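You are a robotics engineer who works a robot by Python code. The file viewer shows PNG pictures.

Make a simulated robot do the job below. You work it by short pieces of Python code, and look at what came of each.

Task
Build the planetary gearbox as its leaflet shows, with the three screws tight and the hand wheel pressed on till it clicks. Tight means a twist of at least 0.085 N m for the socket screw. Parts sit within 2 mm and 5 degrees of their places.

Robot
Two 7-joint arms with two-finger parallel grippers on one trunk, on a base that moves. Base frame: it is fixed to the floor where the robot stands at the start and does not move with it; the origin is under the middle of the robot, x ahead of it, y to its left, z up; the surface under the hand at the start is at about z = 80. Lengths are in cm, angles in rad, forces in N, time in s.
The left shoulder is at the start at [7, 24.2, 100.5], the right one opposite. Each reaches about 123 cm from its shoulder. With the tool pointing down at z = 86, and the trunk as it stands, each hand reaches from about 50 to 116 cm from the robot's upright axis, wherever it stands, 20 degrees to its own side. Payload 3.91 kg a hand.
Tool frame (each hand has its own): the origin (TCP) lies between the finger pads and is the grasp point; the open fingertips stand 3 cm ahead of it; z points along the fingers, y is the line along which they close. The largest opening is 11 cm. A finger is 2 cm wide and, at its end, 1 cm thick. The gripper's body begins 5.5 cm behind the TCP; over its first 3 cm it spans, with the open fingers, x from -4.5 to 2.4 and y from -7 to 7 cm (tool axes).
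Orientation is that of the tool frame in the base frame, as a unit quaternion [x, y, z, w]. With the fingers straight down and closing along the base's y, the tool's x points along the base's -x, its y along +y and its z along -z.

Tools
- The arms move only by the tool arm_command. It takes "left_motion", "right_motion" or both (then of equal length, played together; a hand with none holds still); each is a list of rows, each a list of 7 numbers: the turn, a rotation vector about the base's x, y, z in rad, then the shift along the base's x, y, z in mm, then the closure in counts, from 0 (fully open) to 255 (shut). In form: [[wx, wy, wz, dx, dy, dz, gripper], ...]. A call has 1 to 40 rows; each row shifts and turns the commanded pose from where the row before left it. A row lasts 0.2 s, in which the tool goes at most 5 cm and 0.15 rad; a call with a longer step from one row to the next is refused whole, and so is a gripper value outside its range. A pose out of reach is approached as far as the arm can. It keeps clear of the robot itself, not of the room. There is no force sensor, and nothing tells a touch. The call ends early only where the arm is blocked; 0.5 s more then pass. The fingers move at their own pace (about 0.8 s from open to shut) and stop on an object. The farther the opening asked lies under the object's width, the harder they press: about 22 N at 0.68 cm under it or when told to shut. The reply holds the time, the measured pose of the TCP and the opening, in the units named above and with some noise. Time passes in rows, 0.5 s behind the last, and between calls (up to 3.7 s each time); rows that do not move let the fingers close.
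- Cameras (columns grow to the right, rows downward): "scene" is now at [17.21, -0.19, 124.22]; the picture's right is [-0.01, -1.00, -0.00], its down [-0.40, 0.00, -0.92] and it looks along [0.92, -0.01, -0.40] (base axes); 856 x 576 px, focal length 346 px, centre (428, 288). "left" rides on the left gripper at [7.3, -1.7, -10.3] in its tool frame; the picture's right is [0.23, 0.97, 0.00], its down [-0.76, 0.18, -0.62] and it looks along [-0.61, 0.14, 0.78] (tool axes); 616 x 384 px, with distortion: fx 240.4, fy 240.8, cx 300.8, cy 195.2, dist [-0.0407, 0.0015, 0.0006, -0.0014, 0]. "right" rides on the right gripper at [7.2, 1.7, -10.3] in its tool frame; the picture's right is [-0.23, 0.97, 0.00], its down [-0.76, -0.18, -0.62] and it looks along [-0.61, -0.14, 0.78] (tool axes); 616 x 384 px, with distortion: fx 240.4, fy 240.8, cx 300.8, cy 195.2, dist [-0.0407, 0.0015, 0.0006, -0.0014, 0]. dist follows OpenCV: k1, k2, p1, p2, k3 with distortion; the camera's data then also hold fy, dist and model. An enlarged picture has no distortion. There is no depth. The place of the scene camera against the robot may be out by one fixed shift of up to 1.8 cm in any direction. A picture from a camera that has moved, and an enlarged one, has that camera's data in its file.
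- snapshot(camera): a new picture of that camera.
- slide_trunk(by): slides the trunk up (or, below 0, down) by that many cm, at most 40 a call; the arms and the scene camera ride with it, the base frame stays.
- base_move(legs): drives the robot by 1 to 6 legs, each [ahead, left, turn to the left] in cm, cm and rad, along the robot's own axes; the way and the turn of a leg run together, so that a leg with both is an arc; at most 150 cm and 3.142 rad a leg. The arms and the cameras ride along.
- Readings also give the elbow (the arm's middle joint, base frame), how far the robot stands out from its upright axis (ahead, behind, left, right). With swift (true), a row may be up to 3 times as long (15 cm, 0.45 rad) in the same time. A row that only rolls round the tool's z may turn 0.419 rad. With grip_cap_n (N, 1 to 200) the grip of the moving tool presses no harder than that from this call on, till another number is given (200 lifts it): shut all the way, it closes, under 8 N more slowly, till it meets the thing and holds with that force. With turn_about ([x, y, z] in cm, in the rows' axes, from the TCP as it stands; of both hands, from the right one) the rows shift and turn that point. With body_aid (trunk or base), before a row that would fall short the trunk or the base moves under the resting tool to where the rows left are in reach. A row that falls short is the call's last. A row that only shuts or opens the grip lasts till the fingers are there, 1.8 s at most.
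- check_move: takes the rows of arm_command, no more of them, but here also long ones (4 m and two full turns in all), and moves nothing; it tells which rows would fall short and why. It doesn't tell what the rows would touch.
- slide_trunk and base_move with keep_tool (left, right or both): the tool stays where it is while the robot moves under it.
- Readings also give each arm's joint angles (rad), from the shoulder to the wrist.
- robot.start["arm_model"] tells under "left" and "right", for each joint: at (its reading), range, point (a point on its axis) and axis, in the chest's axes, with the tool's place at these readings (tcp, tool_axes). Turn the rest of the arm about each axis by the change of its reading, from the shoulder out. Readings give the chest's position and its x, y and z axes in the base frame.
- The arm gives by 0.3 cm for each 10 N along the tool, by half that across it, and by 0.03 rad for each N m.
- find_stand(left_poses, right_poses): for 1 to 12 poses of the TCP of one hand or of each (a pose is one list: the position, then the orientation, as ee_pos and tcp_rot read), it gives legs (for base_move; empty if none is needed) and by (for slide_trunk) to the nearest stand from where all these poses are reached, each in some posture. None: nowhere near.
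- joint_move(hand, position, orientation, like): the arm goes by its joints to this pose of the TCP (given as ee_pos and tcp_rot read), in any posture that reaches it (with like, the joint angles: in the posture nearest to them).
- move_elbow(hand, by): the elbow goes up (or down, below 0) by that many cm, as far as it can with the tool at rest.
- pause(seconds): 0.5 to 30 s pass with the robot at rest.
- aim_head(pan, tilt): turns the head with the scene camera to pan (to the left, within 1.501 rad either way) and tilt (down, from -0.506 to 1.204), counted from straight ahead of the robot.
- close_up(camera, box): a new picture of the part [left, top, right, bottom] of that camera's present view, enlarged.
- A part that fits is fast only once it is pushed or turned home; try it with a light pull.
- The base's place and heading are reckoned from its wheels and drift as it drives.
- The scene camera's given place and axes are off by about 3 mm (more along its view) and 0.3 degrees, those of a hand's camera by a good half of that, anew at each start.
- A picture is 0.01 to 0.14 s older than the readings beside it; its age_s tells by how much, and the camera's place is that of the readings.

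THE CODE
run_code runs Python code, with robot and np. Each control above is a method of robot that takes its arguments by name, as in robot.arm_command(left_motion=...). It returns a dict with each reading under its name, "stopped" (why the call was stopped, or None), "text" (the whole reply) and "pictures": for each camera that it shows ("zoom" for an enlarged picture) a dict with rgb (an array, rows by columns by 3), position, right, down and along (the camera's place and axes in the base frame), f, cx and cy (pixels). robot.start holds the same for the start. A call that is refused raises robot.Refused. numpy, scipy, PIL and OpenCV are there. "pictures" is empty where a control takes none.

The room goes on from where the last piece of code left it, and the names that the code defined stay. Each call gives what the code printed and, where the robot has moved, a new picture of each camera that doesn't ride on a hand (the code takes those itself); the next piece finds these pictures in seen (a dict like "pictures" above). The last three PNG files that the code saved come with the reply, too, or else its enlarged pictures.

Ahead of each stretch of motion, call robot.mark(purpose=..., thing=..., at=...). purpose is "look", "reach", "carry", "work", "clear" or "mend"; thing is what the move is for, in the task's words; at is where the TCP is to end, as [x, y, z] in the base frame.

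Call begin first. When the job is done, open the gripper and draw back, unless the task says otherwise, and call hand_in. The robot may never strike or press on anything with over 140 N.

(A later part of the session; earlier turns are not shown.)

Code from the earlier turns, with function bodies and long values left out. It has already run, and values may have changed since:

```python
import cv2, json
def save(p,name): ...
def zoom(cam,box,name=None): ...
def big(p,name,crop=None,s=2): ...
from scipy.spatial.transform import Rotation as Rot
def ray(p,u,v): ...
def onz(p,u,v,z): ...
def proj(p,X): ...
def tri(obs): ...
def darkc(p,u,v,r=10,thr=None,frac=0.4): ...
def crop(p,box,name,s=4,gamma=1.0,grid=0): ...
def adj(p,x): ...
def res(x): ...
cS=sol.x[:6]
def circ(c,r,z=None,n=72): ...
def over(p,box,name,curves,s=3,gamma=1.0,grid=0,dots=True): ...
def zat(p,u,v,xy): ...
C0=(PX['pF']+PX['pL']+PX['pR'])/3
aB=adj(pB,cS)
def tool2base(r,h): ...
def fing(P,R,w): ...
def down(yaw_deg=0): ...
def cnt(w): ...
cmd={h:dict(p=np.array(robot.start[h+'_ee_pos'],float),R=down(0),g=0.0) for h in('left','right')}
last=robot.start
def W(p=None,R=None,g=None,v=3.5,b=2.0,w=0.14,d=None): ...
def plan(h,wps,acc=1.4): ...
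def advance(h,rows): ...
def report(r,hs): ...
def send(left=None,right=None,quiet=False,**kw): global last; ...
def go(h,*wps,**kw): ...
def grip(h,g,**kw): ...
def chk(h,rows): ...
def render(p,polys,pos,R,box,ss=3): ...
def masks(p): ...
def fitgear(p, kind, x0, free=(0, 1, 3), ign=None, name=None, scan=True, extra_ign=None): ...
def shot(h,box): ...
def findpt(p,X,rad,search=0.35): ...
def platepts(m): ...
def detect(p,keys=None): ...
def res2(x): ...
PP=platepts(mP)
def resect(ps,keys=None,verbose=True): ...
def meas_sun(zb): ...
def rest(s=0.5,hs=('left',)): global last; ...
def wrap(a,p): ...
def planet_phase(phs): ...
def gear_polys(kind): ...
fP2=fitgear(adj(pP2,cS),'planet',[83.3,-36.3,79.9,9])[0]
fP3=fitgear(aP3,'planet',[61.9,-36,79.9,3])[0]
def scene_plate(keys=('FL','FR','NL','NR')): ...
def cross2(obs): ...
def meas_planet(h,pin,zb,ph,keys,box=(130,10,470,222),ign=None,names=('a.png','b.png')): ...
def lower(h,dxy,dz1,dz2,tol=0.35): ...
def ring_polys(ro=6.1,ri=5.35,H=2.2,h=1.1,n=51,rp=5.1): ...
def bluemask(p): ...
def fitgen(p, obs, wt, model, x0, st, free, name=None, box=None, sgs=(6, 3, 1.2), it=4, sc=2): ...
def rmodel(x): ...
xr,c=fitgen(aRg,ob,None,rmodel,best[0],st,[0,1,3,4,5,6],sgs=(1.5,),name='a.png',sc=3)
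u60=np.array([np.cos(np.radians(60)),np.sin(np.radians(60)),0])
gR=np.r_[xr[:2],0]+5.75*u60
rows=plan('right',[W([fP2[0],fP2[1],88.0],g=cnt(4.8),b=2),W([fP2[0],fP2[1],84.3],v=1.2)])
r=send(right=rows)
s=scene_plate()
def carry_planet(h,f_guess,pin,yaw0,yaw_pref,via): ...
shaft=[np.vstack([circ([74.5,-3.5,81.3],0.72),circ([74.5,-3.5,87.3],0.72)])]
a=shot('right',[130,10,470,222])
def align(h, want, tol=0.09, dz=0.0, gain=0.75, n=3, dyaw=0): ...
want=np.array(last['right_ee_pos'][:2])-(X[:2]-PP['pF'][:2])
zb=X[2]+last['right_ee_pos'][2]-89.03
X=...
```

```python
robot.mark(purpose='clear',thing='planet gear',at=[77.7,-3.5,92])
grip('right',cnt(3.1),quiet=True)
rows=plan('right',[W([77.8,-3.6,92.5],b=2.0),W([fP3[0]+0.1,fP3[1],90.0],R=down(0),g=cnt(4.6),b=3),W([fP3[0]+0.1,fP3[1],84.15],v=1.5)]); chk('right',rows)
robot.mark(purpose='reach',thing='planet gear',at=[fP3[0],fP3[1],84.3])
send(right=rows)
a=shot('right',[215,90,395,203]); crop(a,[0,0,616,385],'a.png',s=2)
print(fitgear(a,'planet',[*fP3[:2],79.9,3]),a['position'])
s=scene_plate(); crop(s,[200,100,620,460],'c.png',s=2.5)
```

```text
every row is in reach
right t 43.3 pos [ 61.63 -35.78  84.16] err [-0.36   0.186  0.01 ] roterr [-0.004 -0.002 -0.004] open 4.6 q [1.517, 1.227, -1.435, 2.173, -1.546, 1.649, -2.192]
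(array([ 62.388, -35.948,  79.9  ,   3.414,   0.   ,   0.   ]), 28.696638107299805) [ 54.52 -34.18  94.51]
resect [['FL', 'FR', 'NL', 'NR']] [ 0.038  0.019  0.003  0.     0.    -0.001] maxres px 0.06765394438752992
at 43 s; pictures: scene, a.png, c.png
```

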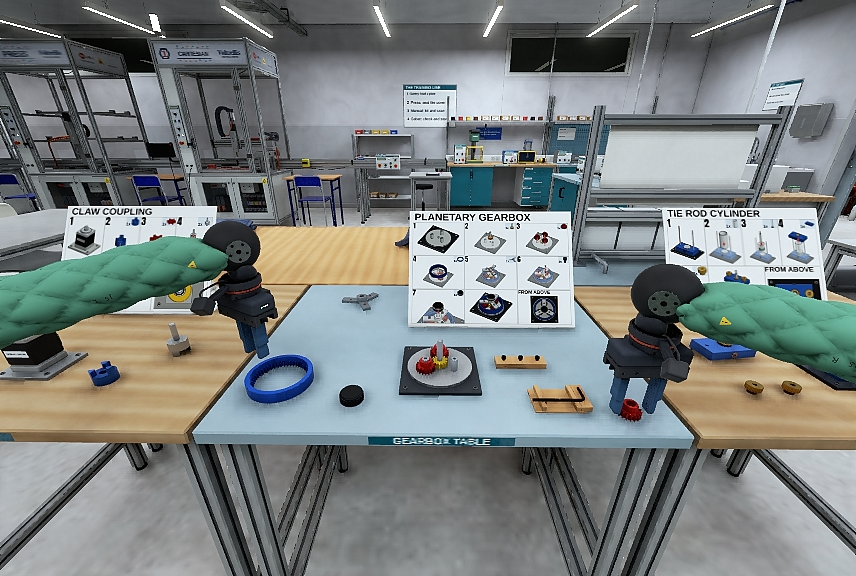

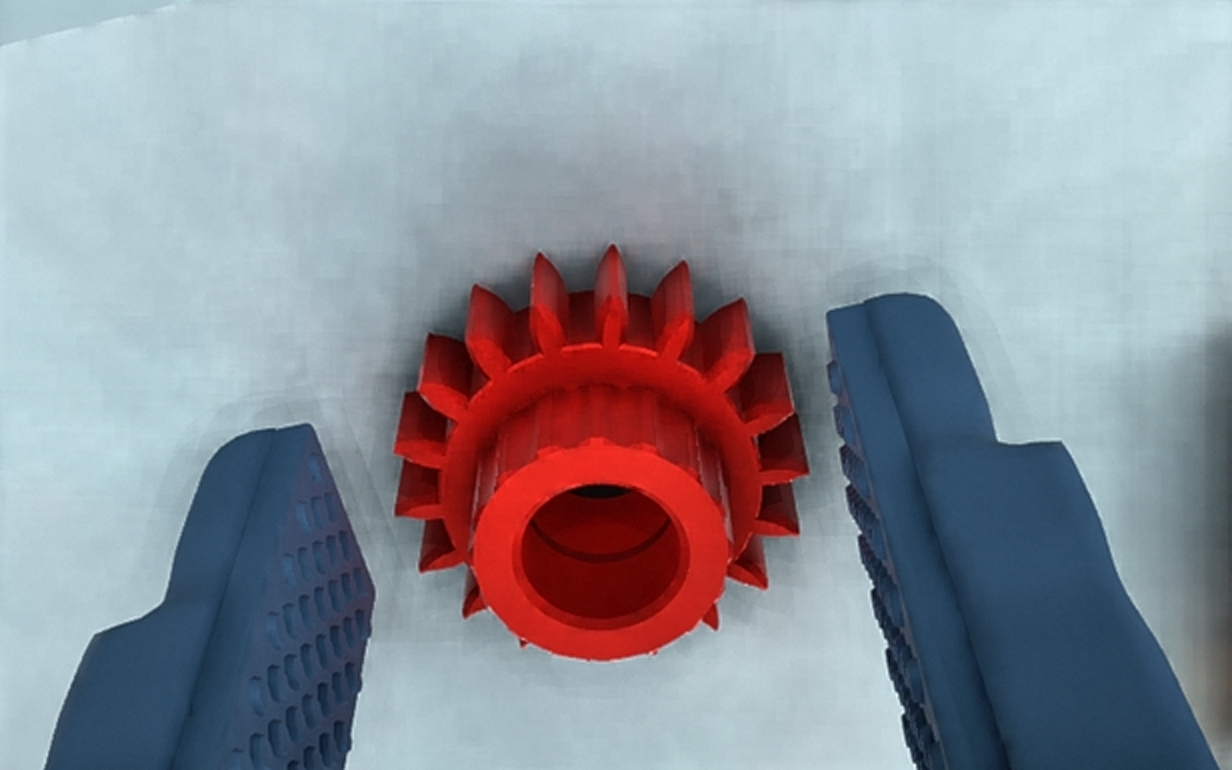

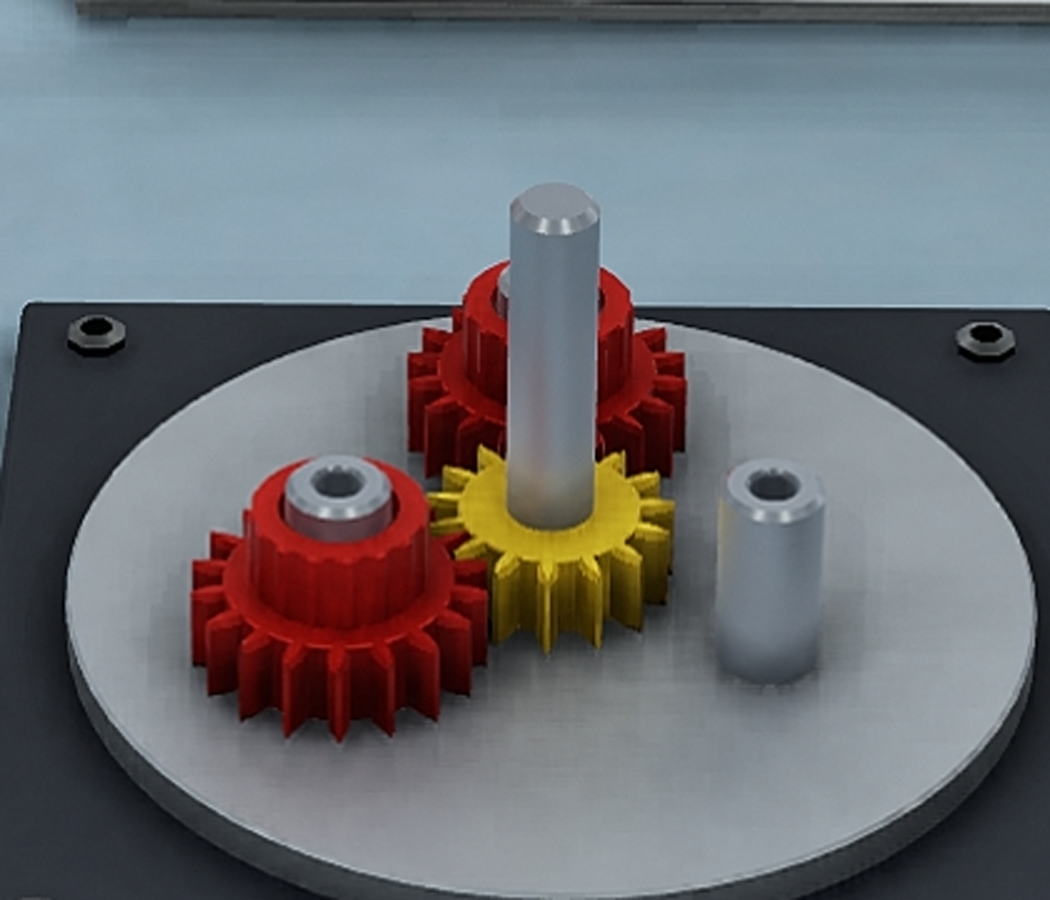

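```python
go('right',W(d=[0.35,-0.08,0.25],g=cnt(3.6))); grip('right',255)
def carry_planet(h,f_guess,pin,yaw0,yaw_pref,via,bias):
    a=shot(h,[215,90,395,203]); f0=fitgear(a,'planet',[*f_guess[:2],79.9,f_guess[3]])[0]; print(f0)
    P,R=tool2base(last,h); inh=R.inv().apply(f0[:3]-P)+bias; print('in hand',inh)
    s=scene_plate(); fs=fitgear(s,'sun',[74.52,-3.49,81.25,8.6],free=(3,),ign=cv2.dilate((masks(s)['planet']>0.4).astype(np.uint8),np.ones((7,7),np.uint8))); print('sun',fs)
    yaw=yaw_pref+wrap(planet_phase(fs[0][3])-f0[3]+yaw0-yaw_pref,20)+0.4; print('yaw',yaw)
    Rp=down(yaw); tgt=np.r_[PP[pin][:2],84.55]-Rp.apply(inh)+[0.17,-0.02,-0.2]; print(tgt)
    robot.mark(purpose='carry',thing='planet gear',at=[tgt[0],tgt[1],85.7])
    go(h,W(via,b=4),W([tgt[0],tgt[1],91.0],R=Rp,b=1.5),W(tgt,v=1.0))
carry_planet('right',[62.3,-35.95,79.9,3.4],'pR',0,20,[62.5,-35.3,90.8],np.array([0.15,0,0.2]))
def pl_ign(k): return np.vstack([circ(PP[k],2.1,81.2),circ(PP[k],2.1,82.4),circ(PP[k],1.3,83.5)])
X,f1,f2=meas_planet('right','pR',84.5,0.0,['NL','NR','pL'],ign=[pl_ign('pL'),pl_ign('pF')])
a=shot('right',[130,10,470,222]); crop(a,[0,0,616,385],'c.png',s=2)
```

```text
right t 44.1 pos [ 62.13 -35.88  84.6 ] err [-0.21   0.166  0.2  ] roterr [-0.004 -0.002 -0.004] open 3.62 q [1.52, 1.222, -1.431, 2.162, -1.543, 1.655, -2.197]
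right t 44.9 pos [ 62.11 -35.88  84.77] err [-0.23   0.166  0.37 ] roterr [-0.002 -0.    -0.004] open 2.21 q [1.522, 1.222, -1.429, 2.162, -1.541, 1.656, -2.197]
[ 62.121 -35.948  79.9     4.022   0.      0.   ]
in hand [ 0.139 -0.058  5.07 ]
resect [['FL', 'FR', 'NL', 'NR']] [ 0.036  0.013  0.008  0.     0.    -0.001] maxres px 0.054169197924125
sun (array([74.52 , -3.49 , 81.25 ,  9.841,  0.   ,  0.   ]), 10.550437927246094)
yaw 15.930281522866638
[73.084 -6.245 89.42 ]
right t 48.7 pos [72.9  -6.13 89.62] err [-0.184  0.115  0.2  ] roterr [ 0.002  0.    -0.001] open 2.21 q [1.599, 0.611, -1.431, 1.871, -1.508, 1.707, -2.154]
resect [['NL', 'NR', 'pL'], ['pL']] [-0.246 -0.018 -0.093 -0.     0.001 -0.001] maxres px 0.37031853973095963
resect [['FL', 'FR', 'NL', 'NR']] [ 0.037  0.014  0.004  0.     0.    -0.   ] maxres px 0.12782420857726606
hand (array([72.832, -6.108, 84.5  , -0.993,  0.   ,  0.   ]), 189.80984497070312) 
scene (array([73.271, -6.188, 84.5  , -0.85 ,  0.   ,  0.   ]), 20.120952606201172) 
X [72.607 -6.12  84.953] [0.0013449479938640132, 0.0013449479938632126] offset to pin [-0.189  0.199]
at 49 s; pictures: scene, a.png, b.png, c.png
```

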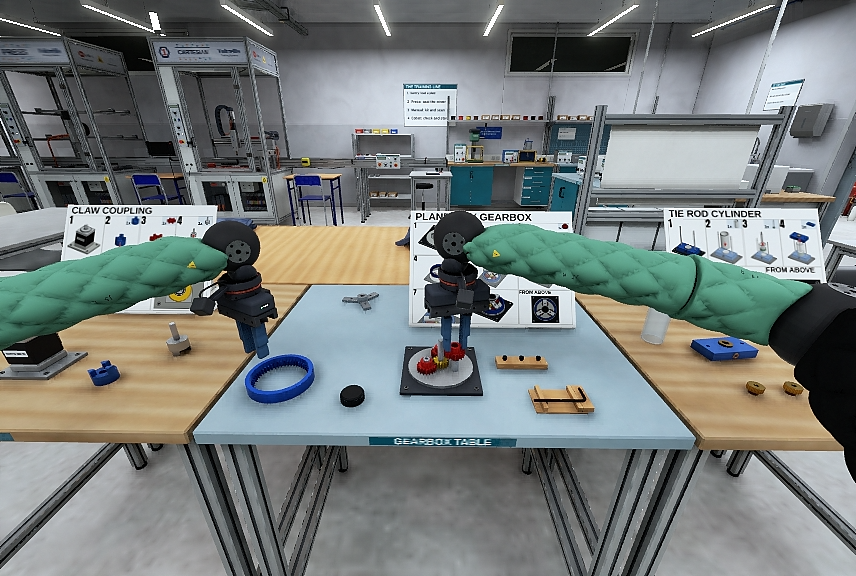

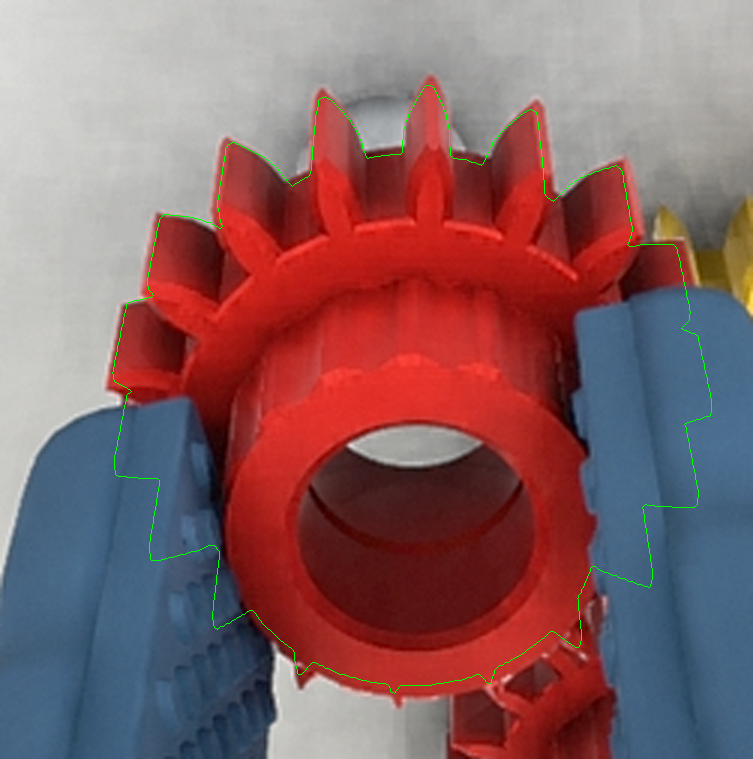

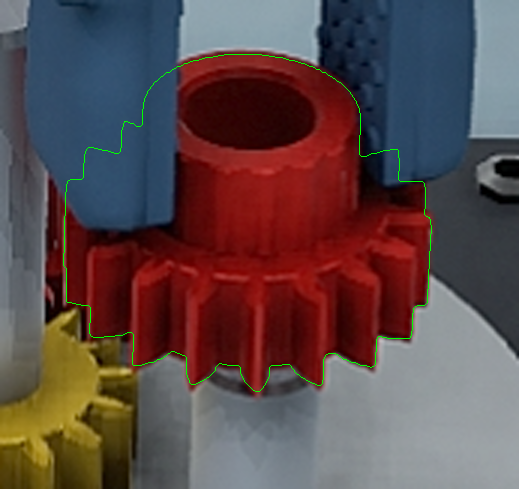

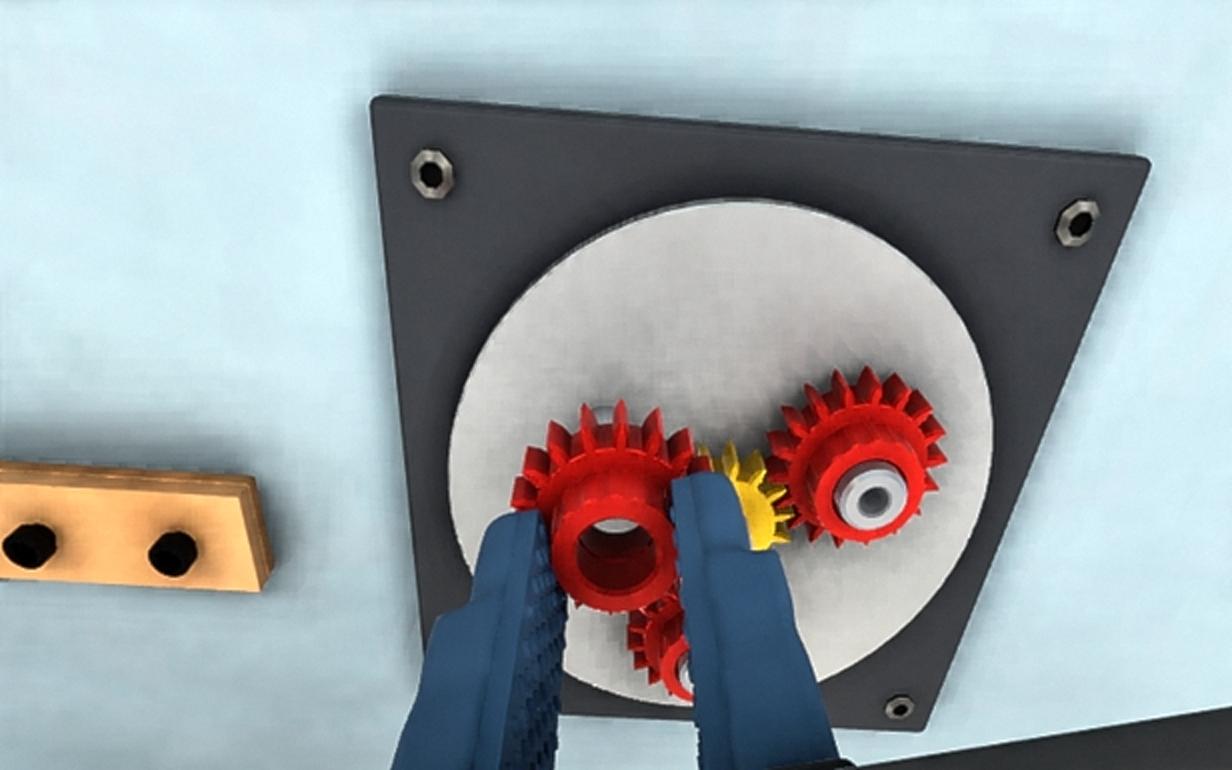

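```python
z0=last['right_ee_pos'][2]
want=np.array(last['right_ee_pos'][:2])-(X[:2]-PP['pR'][:2])
align('right',want,tol=0.13,dz=-0.6,gain=0.6,n=2,dyaw=0.4)
zb=X[2]+last['right_ee_pos'][2]-z0; print(zb)
ok=lower('right',[0,0],1.3,zb-81.2-1.3)
X,f1,f2=meas_planet('right','pR',81.25,0.0,['NL','NR','pL'],ign=[pl_ign('pL'),pl_ign('pF'),np.vstack([circ(C0,1.8,81.2),circ(C0,1.8,82.4)]),np.vstack([circ(PP['pR'],.8,83.4),circ(PP['pR'],.8,84)])])
```

```text
right t 49.4 pos [72.92 -6.25 88.9 ] err [-0.277  0.114  0.08 ] roterr [-0.001  0.004  0.002] open 2.21 q [1.592, 0.613, -1.436, 1.868, -1.517, 1.702, -2.168]
right t 50.1 pos [73.09 -6.22 88.82] err [-0.209  0.192 -0.   ] roterr [-0.001  0.004  0.002] open 2.21 q [1.59, 0.613, -1.436, 1.866, -1.517, 1.702, -2.169]
left over [-0.001 -0.109]
84.15264849840474
right t 51.1 pos [73.06 -6.34 87.75] err [-0.239  0.072  0.23 ] roterr [-0.001  0.004  0.002] open 2.21 q [1.578, 0.614, -1.443, 1.871, -1.532, 1.691, -2.169]
lag 0.23000000000000398
right t 52.0 pos [72.96 -6.28 86.05] err [-0.339  0.132  0.183] roterr [-0.001  0.004  0.002] open 2.22 q [1.567, 0.618, -1.464, 1.876, -1.546, 1.667, -2.168]
lag 0.1826484984047454
resect [['NR', 'pL'], []] [-0.18   0.148 -0.151  0.001  0.001 -0.001] maxres px 0.11069414399557331
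resect [['FL', 'FR', 'NL', 'NR']] [-0.01  -0.011 -0.059 -0.001 -0.001  0.001] maxres px 8.507581572449084
hand (array([72.791, -6.312, 81.25 ,  0.099,  0.   ,  0.   ]), 22.28907012939453) 
scene (array([72.846, -6.309, 81.25 ,  0.492,  0.   ,  0.   ]), 2.858696460723877) 
X [72.762 -6.308 81.314] [0.005908308384844667, 0.005908308384846621] offset to pin [-0.035  0.011]
at 52 s; pictures: scene, a.png, b.png
```

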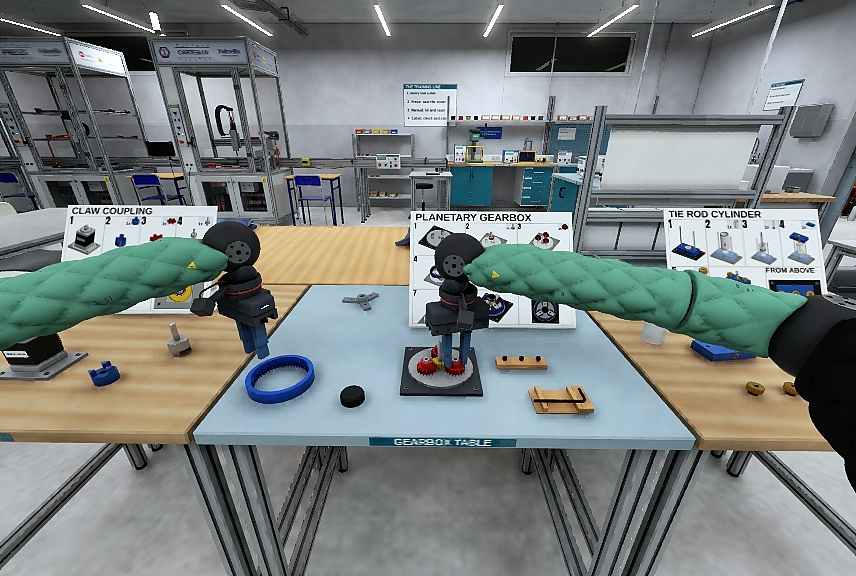

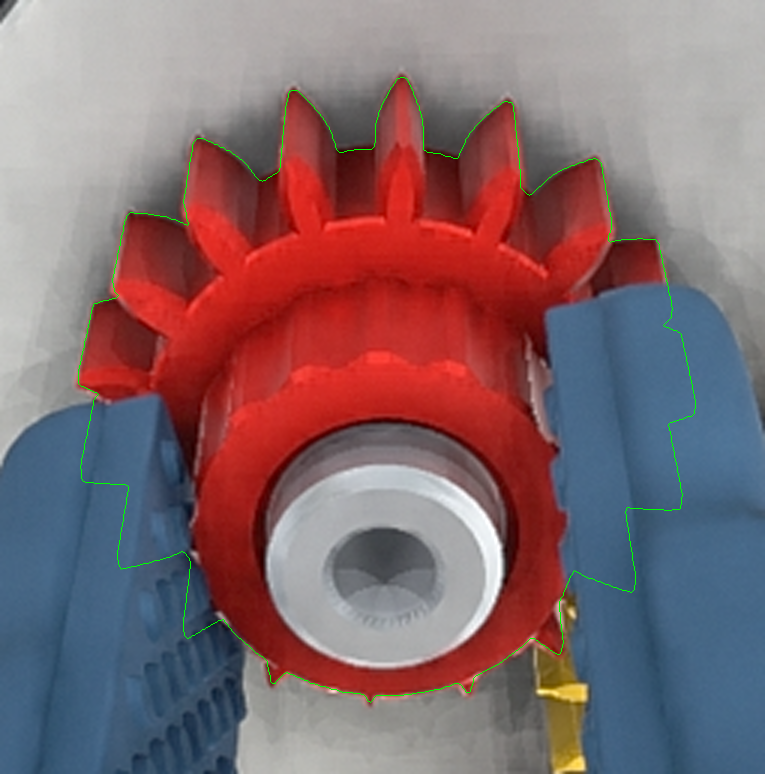

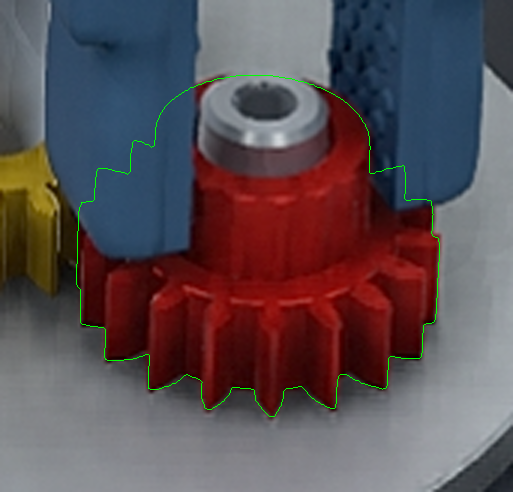

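```python
robot.mark(purpose='clear',thing='planet gear',at=[76.2,-24.1,88])
grip('right',cnt(3.0),quiet=True)
go('right',W([73.2,-6.5,91.5],b=2.5),W([76.25,-24.15,88.5],R=down(30),g=cnt(2.2)))
robot.mark(purpose='reach',thing='ring gear',at=[gR[0],gR[1],84.3])
go('left',W([gR[0]+0.08,gR[1]+0.05,84.2],g=cnt(2.2),v=1.2))
a=shot('left',[110,20,420,215]); crop(a,[0,0,616,385],'a.png',s=2)
s=adj(zoom('scene',[215,325,357,420]),cS); over(s,[120,60,620,480],'b.png',fing(*tool2base(last,'left'),last['left_opening']),s=2.5,dots=False,gamma=0.7)
s=scene_plate(); crop(s,[200,100,620,460],'c.png',s=2.5)
```

```text
right t 55.6 pos [ 76.08 -23.93  88.49] err [-0.17  0.22 -0.01] roterr [0. 0. 0.] open 2.3 q [1.583, 0.871, -1.429, 1.852, -1.531, 1.707, -2.683]
left t 57.2 pos [73.86 32.99 84.3 ] err [-0.115  0.062  0.1  ] roterr [0.004 0.001 0.004] open 2.29 q [1.534, 1.026, -1.449, 1.901, -1.567, 1.663, -2.789]
resect [['FL', 'FR', 'NL', 'NR']] [ 0.03   0.008  0.004  0.001 -0.    -0.001] maxres px 0.054945179064930016
at 57 s; pictures: scene, a.png, b.png, c.png
```

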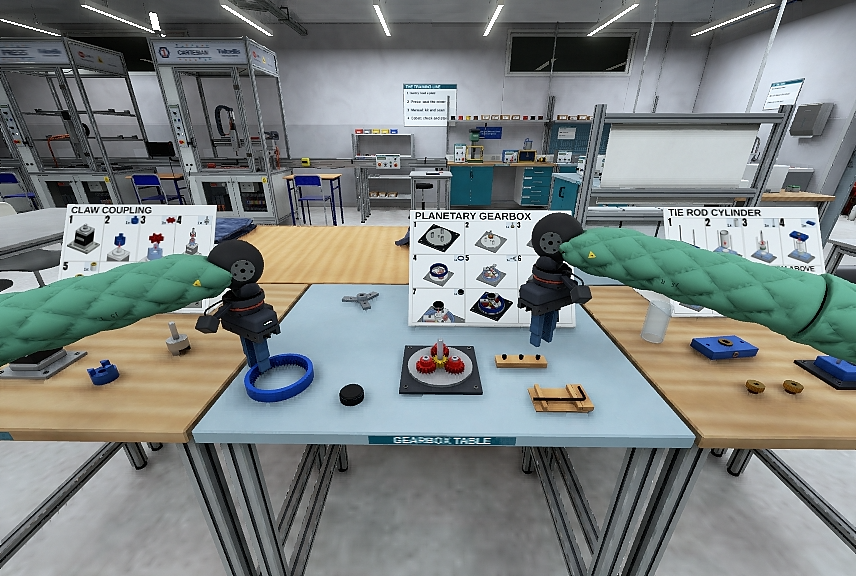

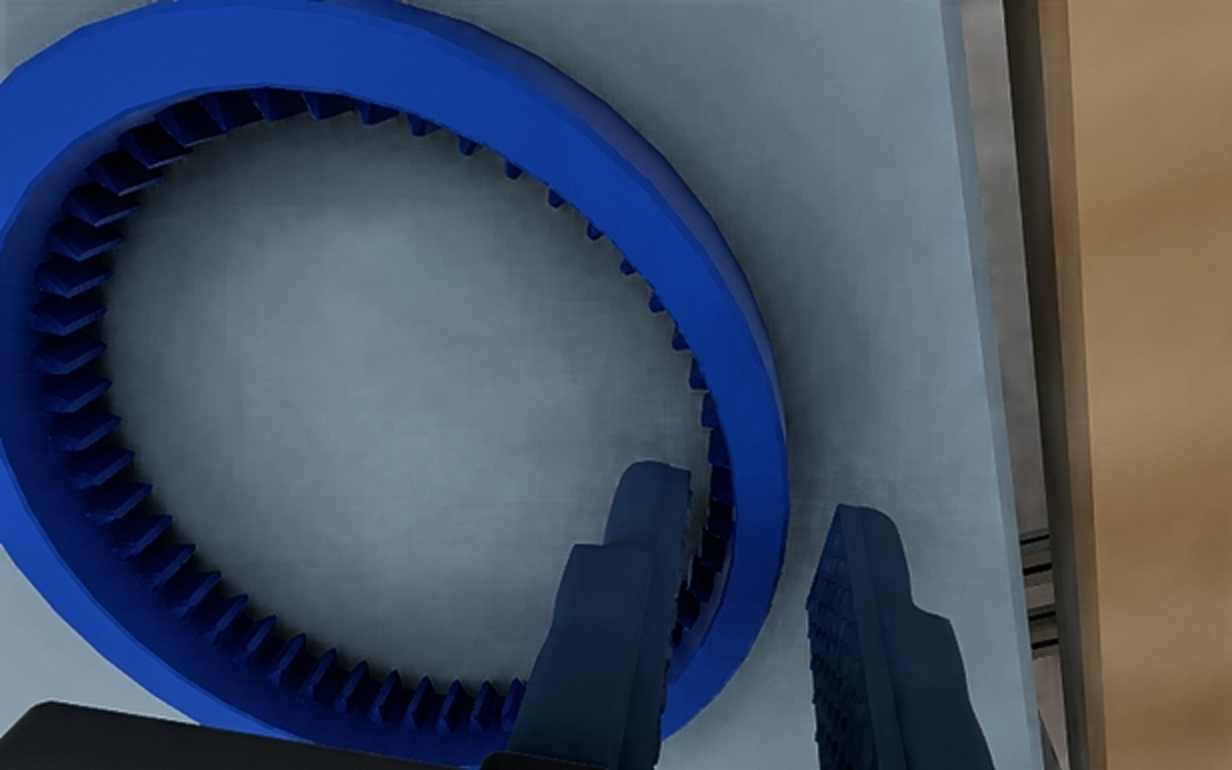

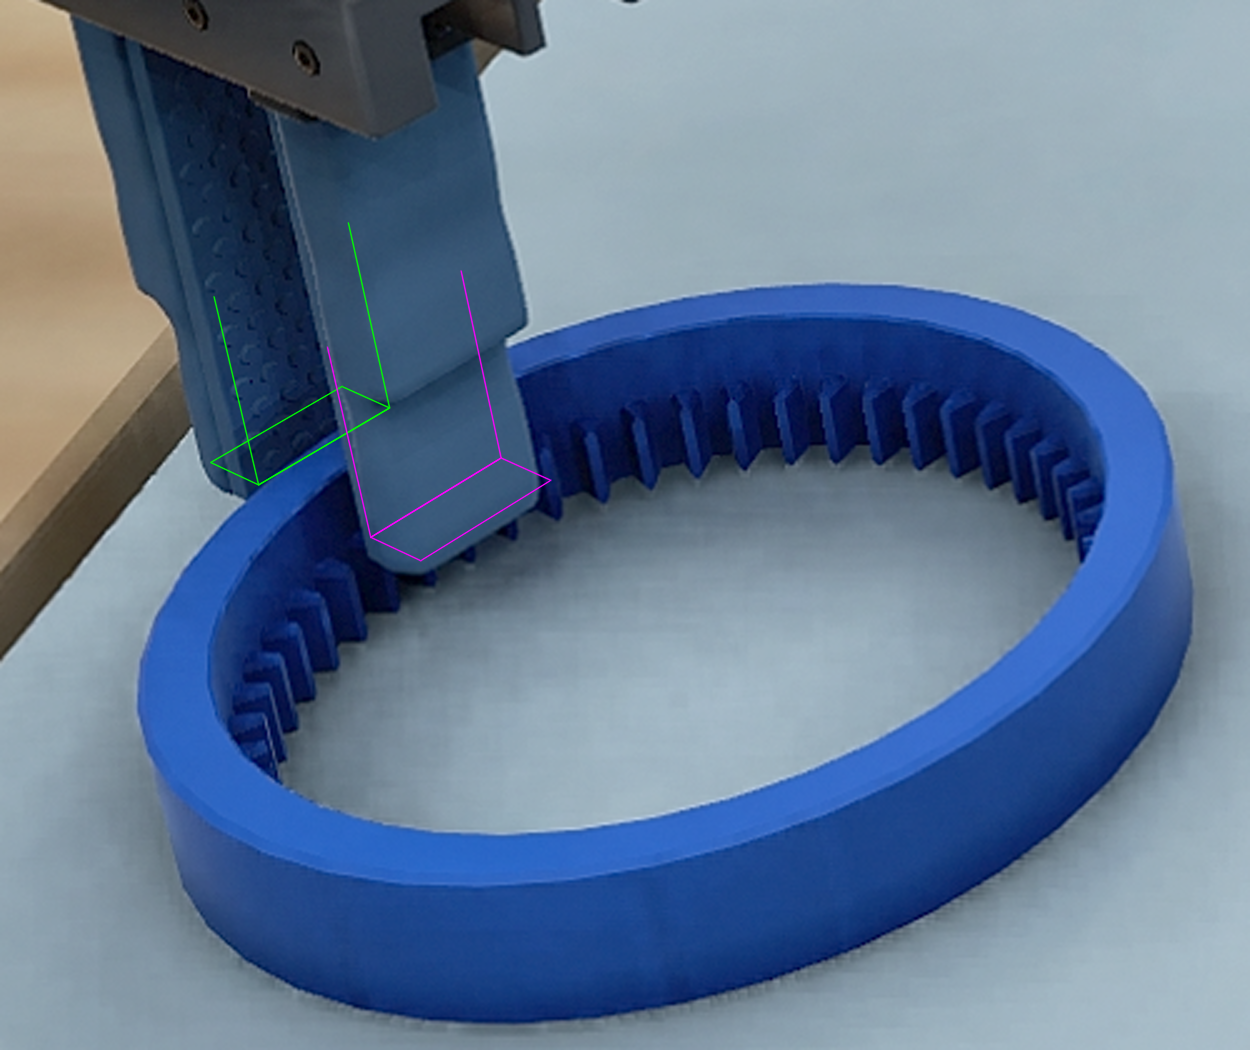

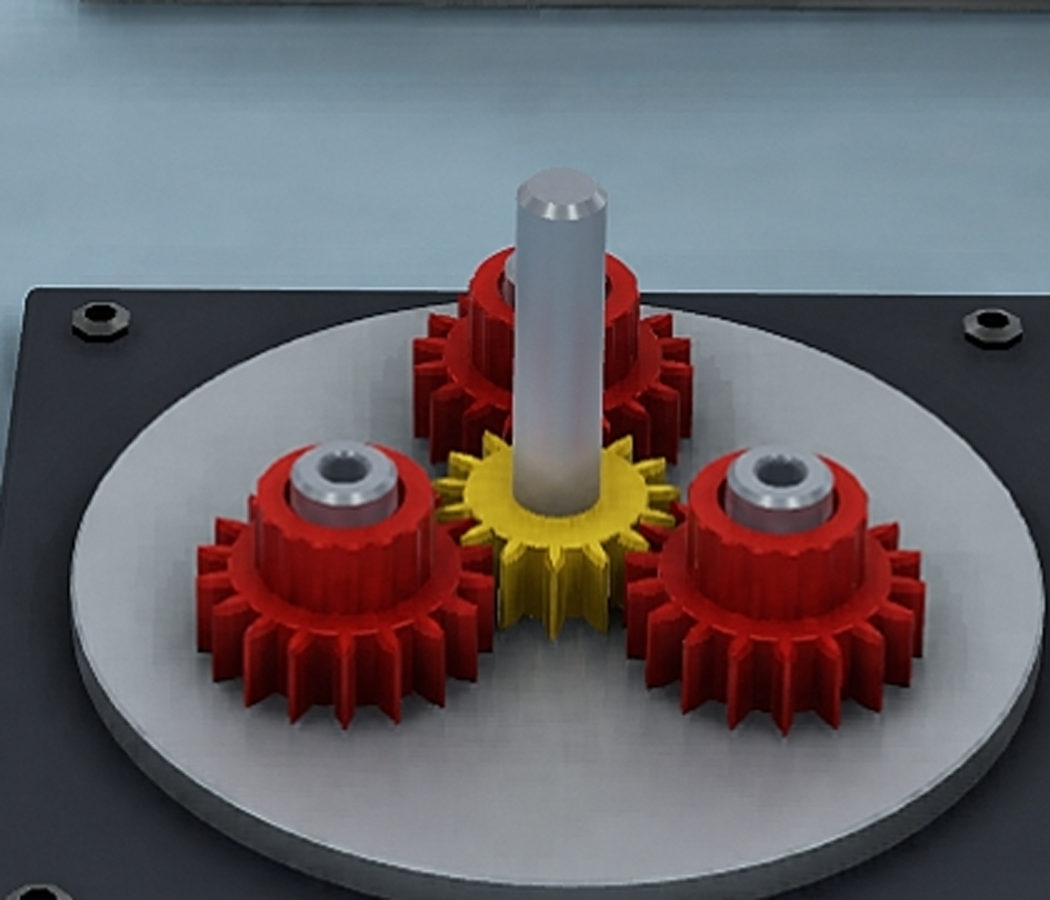

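```python
grip('left',255)
RP=ring_polys(ro=6.15,ri=5.345,H=2.12)
def rm(x): return RP,x[:3],Rot.from_rotvec([np.radians(x[4]),np.radians(x[5]),0])*Rot.from_euler('z',x[3],degrees=True)
stR=[.01,.01,.02,.15,.2,.2]
def tool_ign(p,h):
    P,R=tool2base(last,h); w=last[h+'_opening']/2; pl=[]
    for s in(1,-1): pl.append(np.array([[a*1.4,s*b,z] for a in(1,-1) for b,z in((w-.2,3.35),(w+1.4,3.35),(w-.2,-5.5),(w+2.0,-5.5),(w+2.0,0.6))]))
    pl.append(np.array([[a,b,z] for a in(-4.7,2.7) for b in(-7.3,7.3) for z in(-5.0,-8)]))
    H,Wd=p['rgb'].shape[:2]; return render(p,pl,P,R,[0,0,Wd,H])>0
a=shot('left',[90,10,420,215]); wt=1-tool_ign(a,'left')
xa,c=fitgen(a,bluemask(a),wt,rm,[71.02,27.9,79.9,6.57,0,0],stR,[0,1,2,3],name='a.png'); print('hand',xa,c)
s=adj(zoom('scene',[215,325,357,420]),cS); wt=1-tool_ign(s,'left')
xs_,c=fitgen(s,bluemask(s),wt,rm,[71.02,27.9,79.9,6.57,0,0],stR,[0,1,3],name='b.png'); print('scene',xs_,c)
def planet_phases(s):
    out={}
    for k in('pF','pL','pR'):
        ig=[pl_ign(j) for j in('pF','pL','pR') if j!=k]+shaft+[np.vstack([circ(C0,1.8,81.2),circ(C0,1.8,82.4)]),np.vstack([circ(PP[k],.8,83.4),circ(PP[k],.8,84)])]
        out[k]=fitgear(s,'planet',[*PP[k][:2],81.25,0],extra_ign=ig)[0]; print(k,out[k][:2]-PP[k][:2],out[k][3])
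    return out
s=scene_plate(); ph=planet_phases(s)
rr=shot('right',[470,120,616,250]); crop(rr,[0,0,616,385],'c.png',s=2)
```

```text
left t 58.4 pos [73.91 32.98 84.44] err [-0.065  0.052  0.24 ] roterr [0.004 0.001 0.004] open 0.83 q [1.534, 1.026, -1.447, 1.901, -1.566, 1.663, -2.791]
hand [70.849 27.965 80.009  3.689  0.     0.   ] 103.29032897949219
scene [70.72  28.012 79.9    3.57   0.     0.   ] 48.38981246948242
resect [['FL', 'FR', 'NL', 'NR']] [ 0.031  0.016  0.007  0.001  0.    -0.001] maxres px 0.051572556014747306
pF [ 0.135 -0.01 ] -0.4007216913770787
pL [ 0.074 -0.013] -0.6376181417806819
pR [0.023 0.019] 0.3324562327262694
at 58 s; pictures: scene, a.png, b.png, c.png
```

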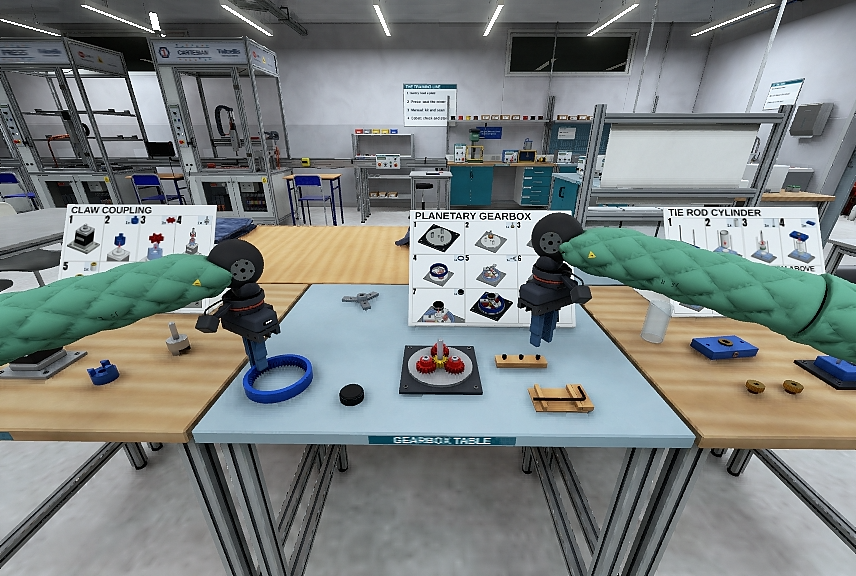

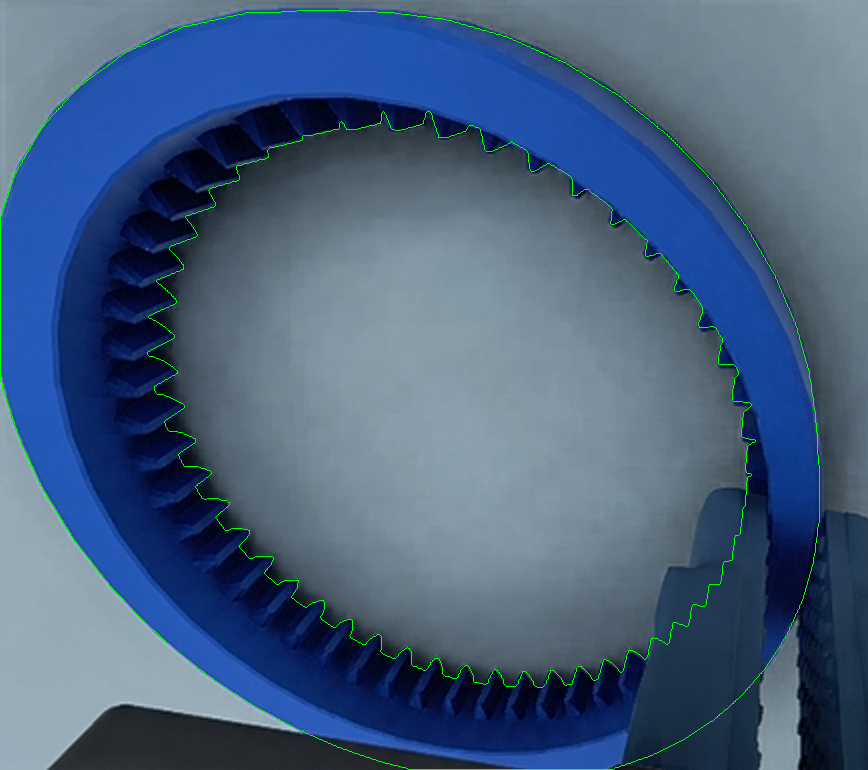

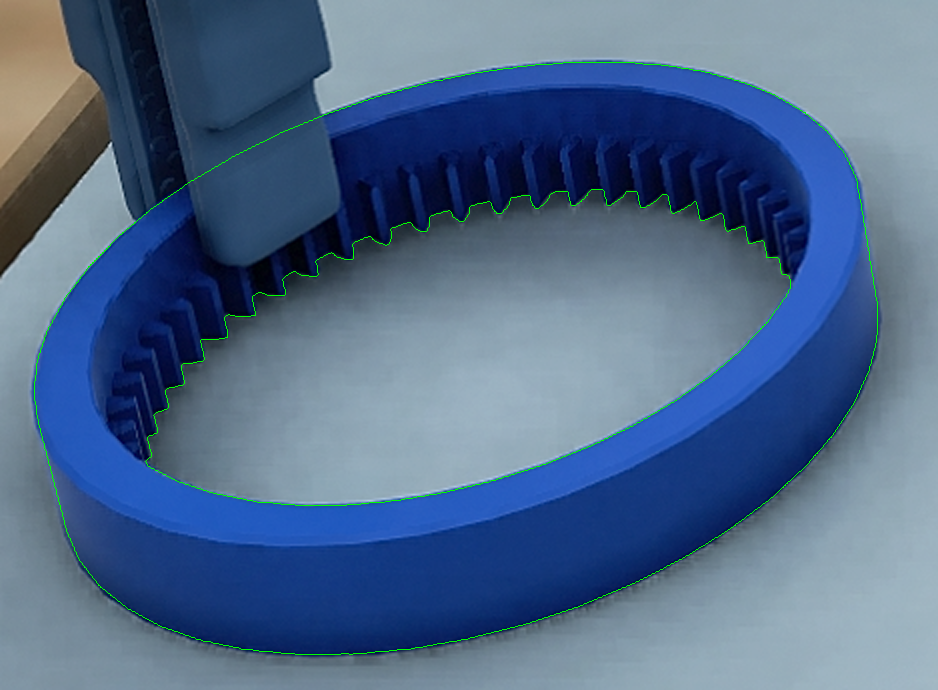

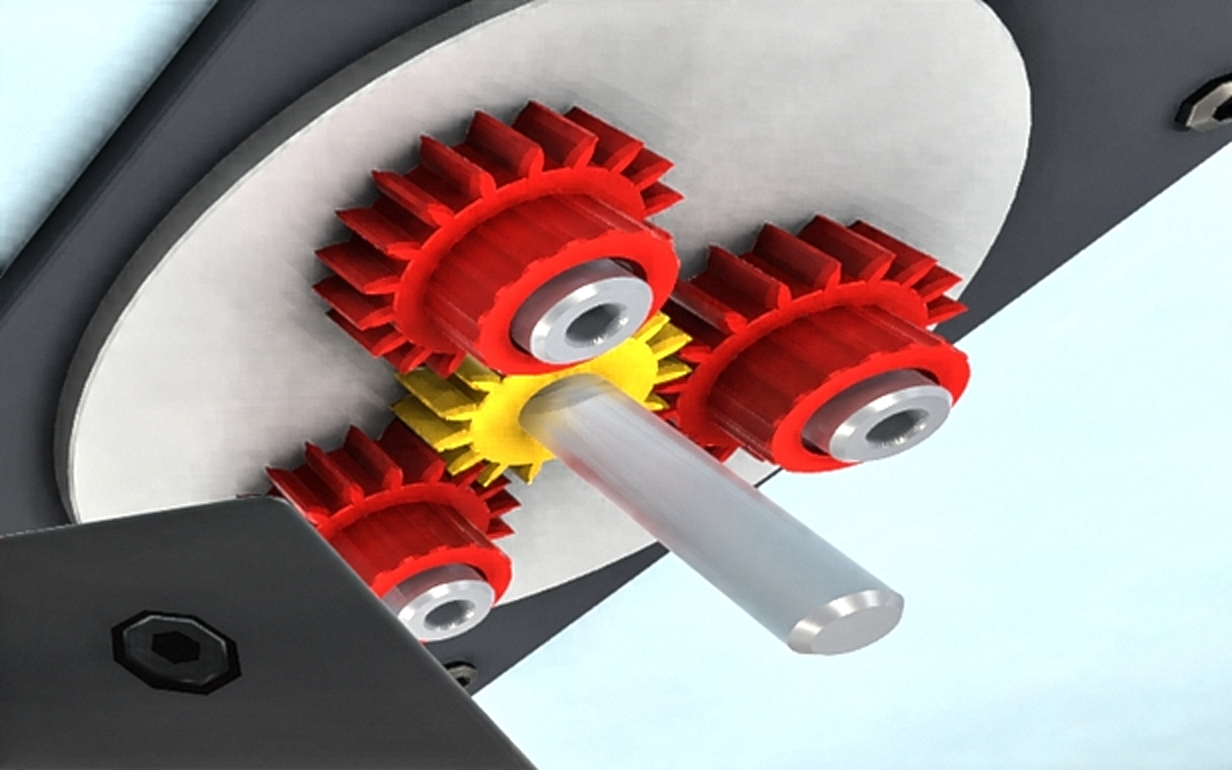

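```python
P,R=tool2base(last,'left'); inh=R.inv().apply(np.array([70.76,28.0,79.92])-P)
Rp=Rot.from_euler('z',-0.95,degrees=True)*cmd['left']['R']; Rpm=Rot.from_euler('z',-0.95,degrees=True)*R
tgt=np.r_[C0[:2],83.3]-Rpm.apply(inh)+[0.09,-0.0,-0.22]; print(tgt)
robot.mark(purpose='carry',thing='ring gear',at=[tgt[0],tgt[1],85.8])
go('left',W([74.2,31.5,94.5],b=5,v=3),W([tgt[0],tgt[1],94.5],R=Rp,b=1.8,v=3),W(tgt,v=1.5))
a=shot('left',[90,10,420,215]); crop(a,[0,0,616,385],'a.png',s=2)
s=scene_plate(); crop(s,[170,100,670,500],'b.png',s=2.5)
rr=shot('right',[440,100,616,270]); crop(rr,[0,0,616,385],'c.png',s=2)
```

```text
[77.83  1.43 87.6 ]
left t 63.2 pos [77.68  1.26 87.92] err [-0.15 -0.17  0.32] roterr [ 0.003 -0.003  0.002] open 0.83 q [1.597, 0.497, -1.461, 1.721, -1.543, 1.684, -2.452]
resect [['FL', 'NL', 'NR']] [ 0.052  0.106 -0.014  0.     0.    -0.002] maxres px 0.5928725073605392
at 63 s; pictures: scene, a.png, b.png, c.png
```

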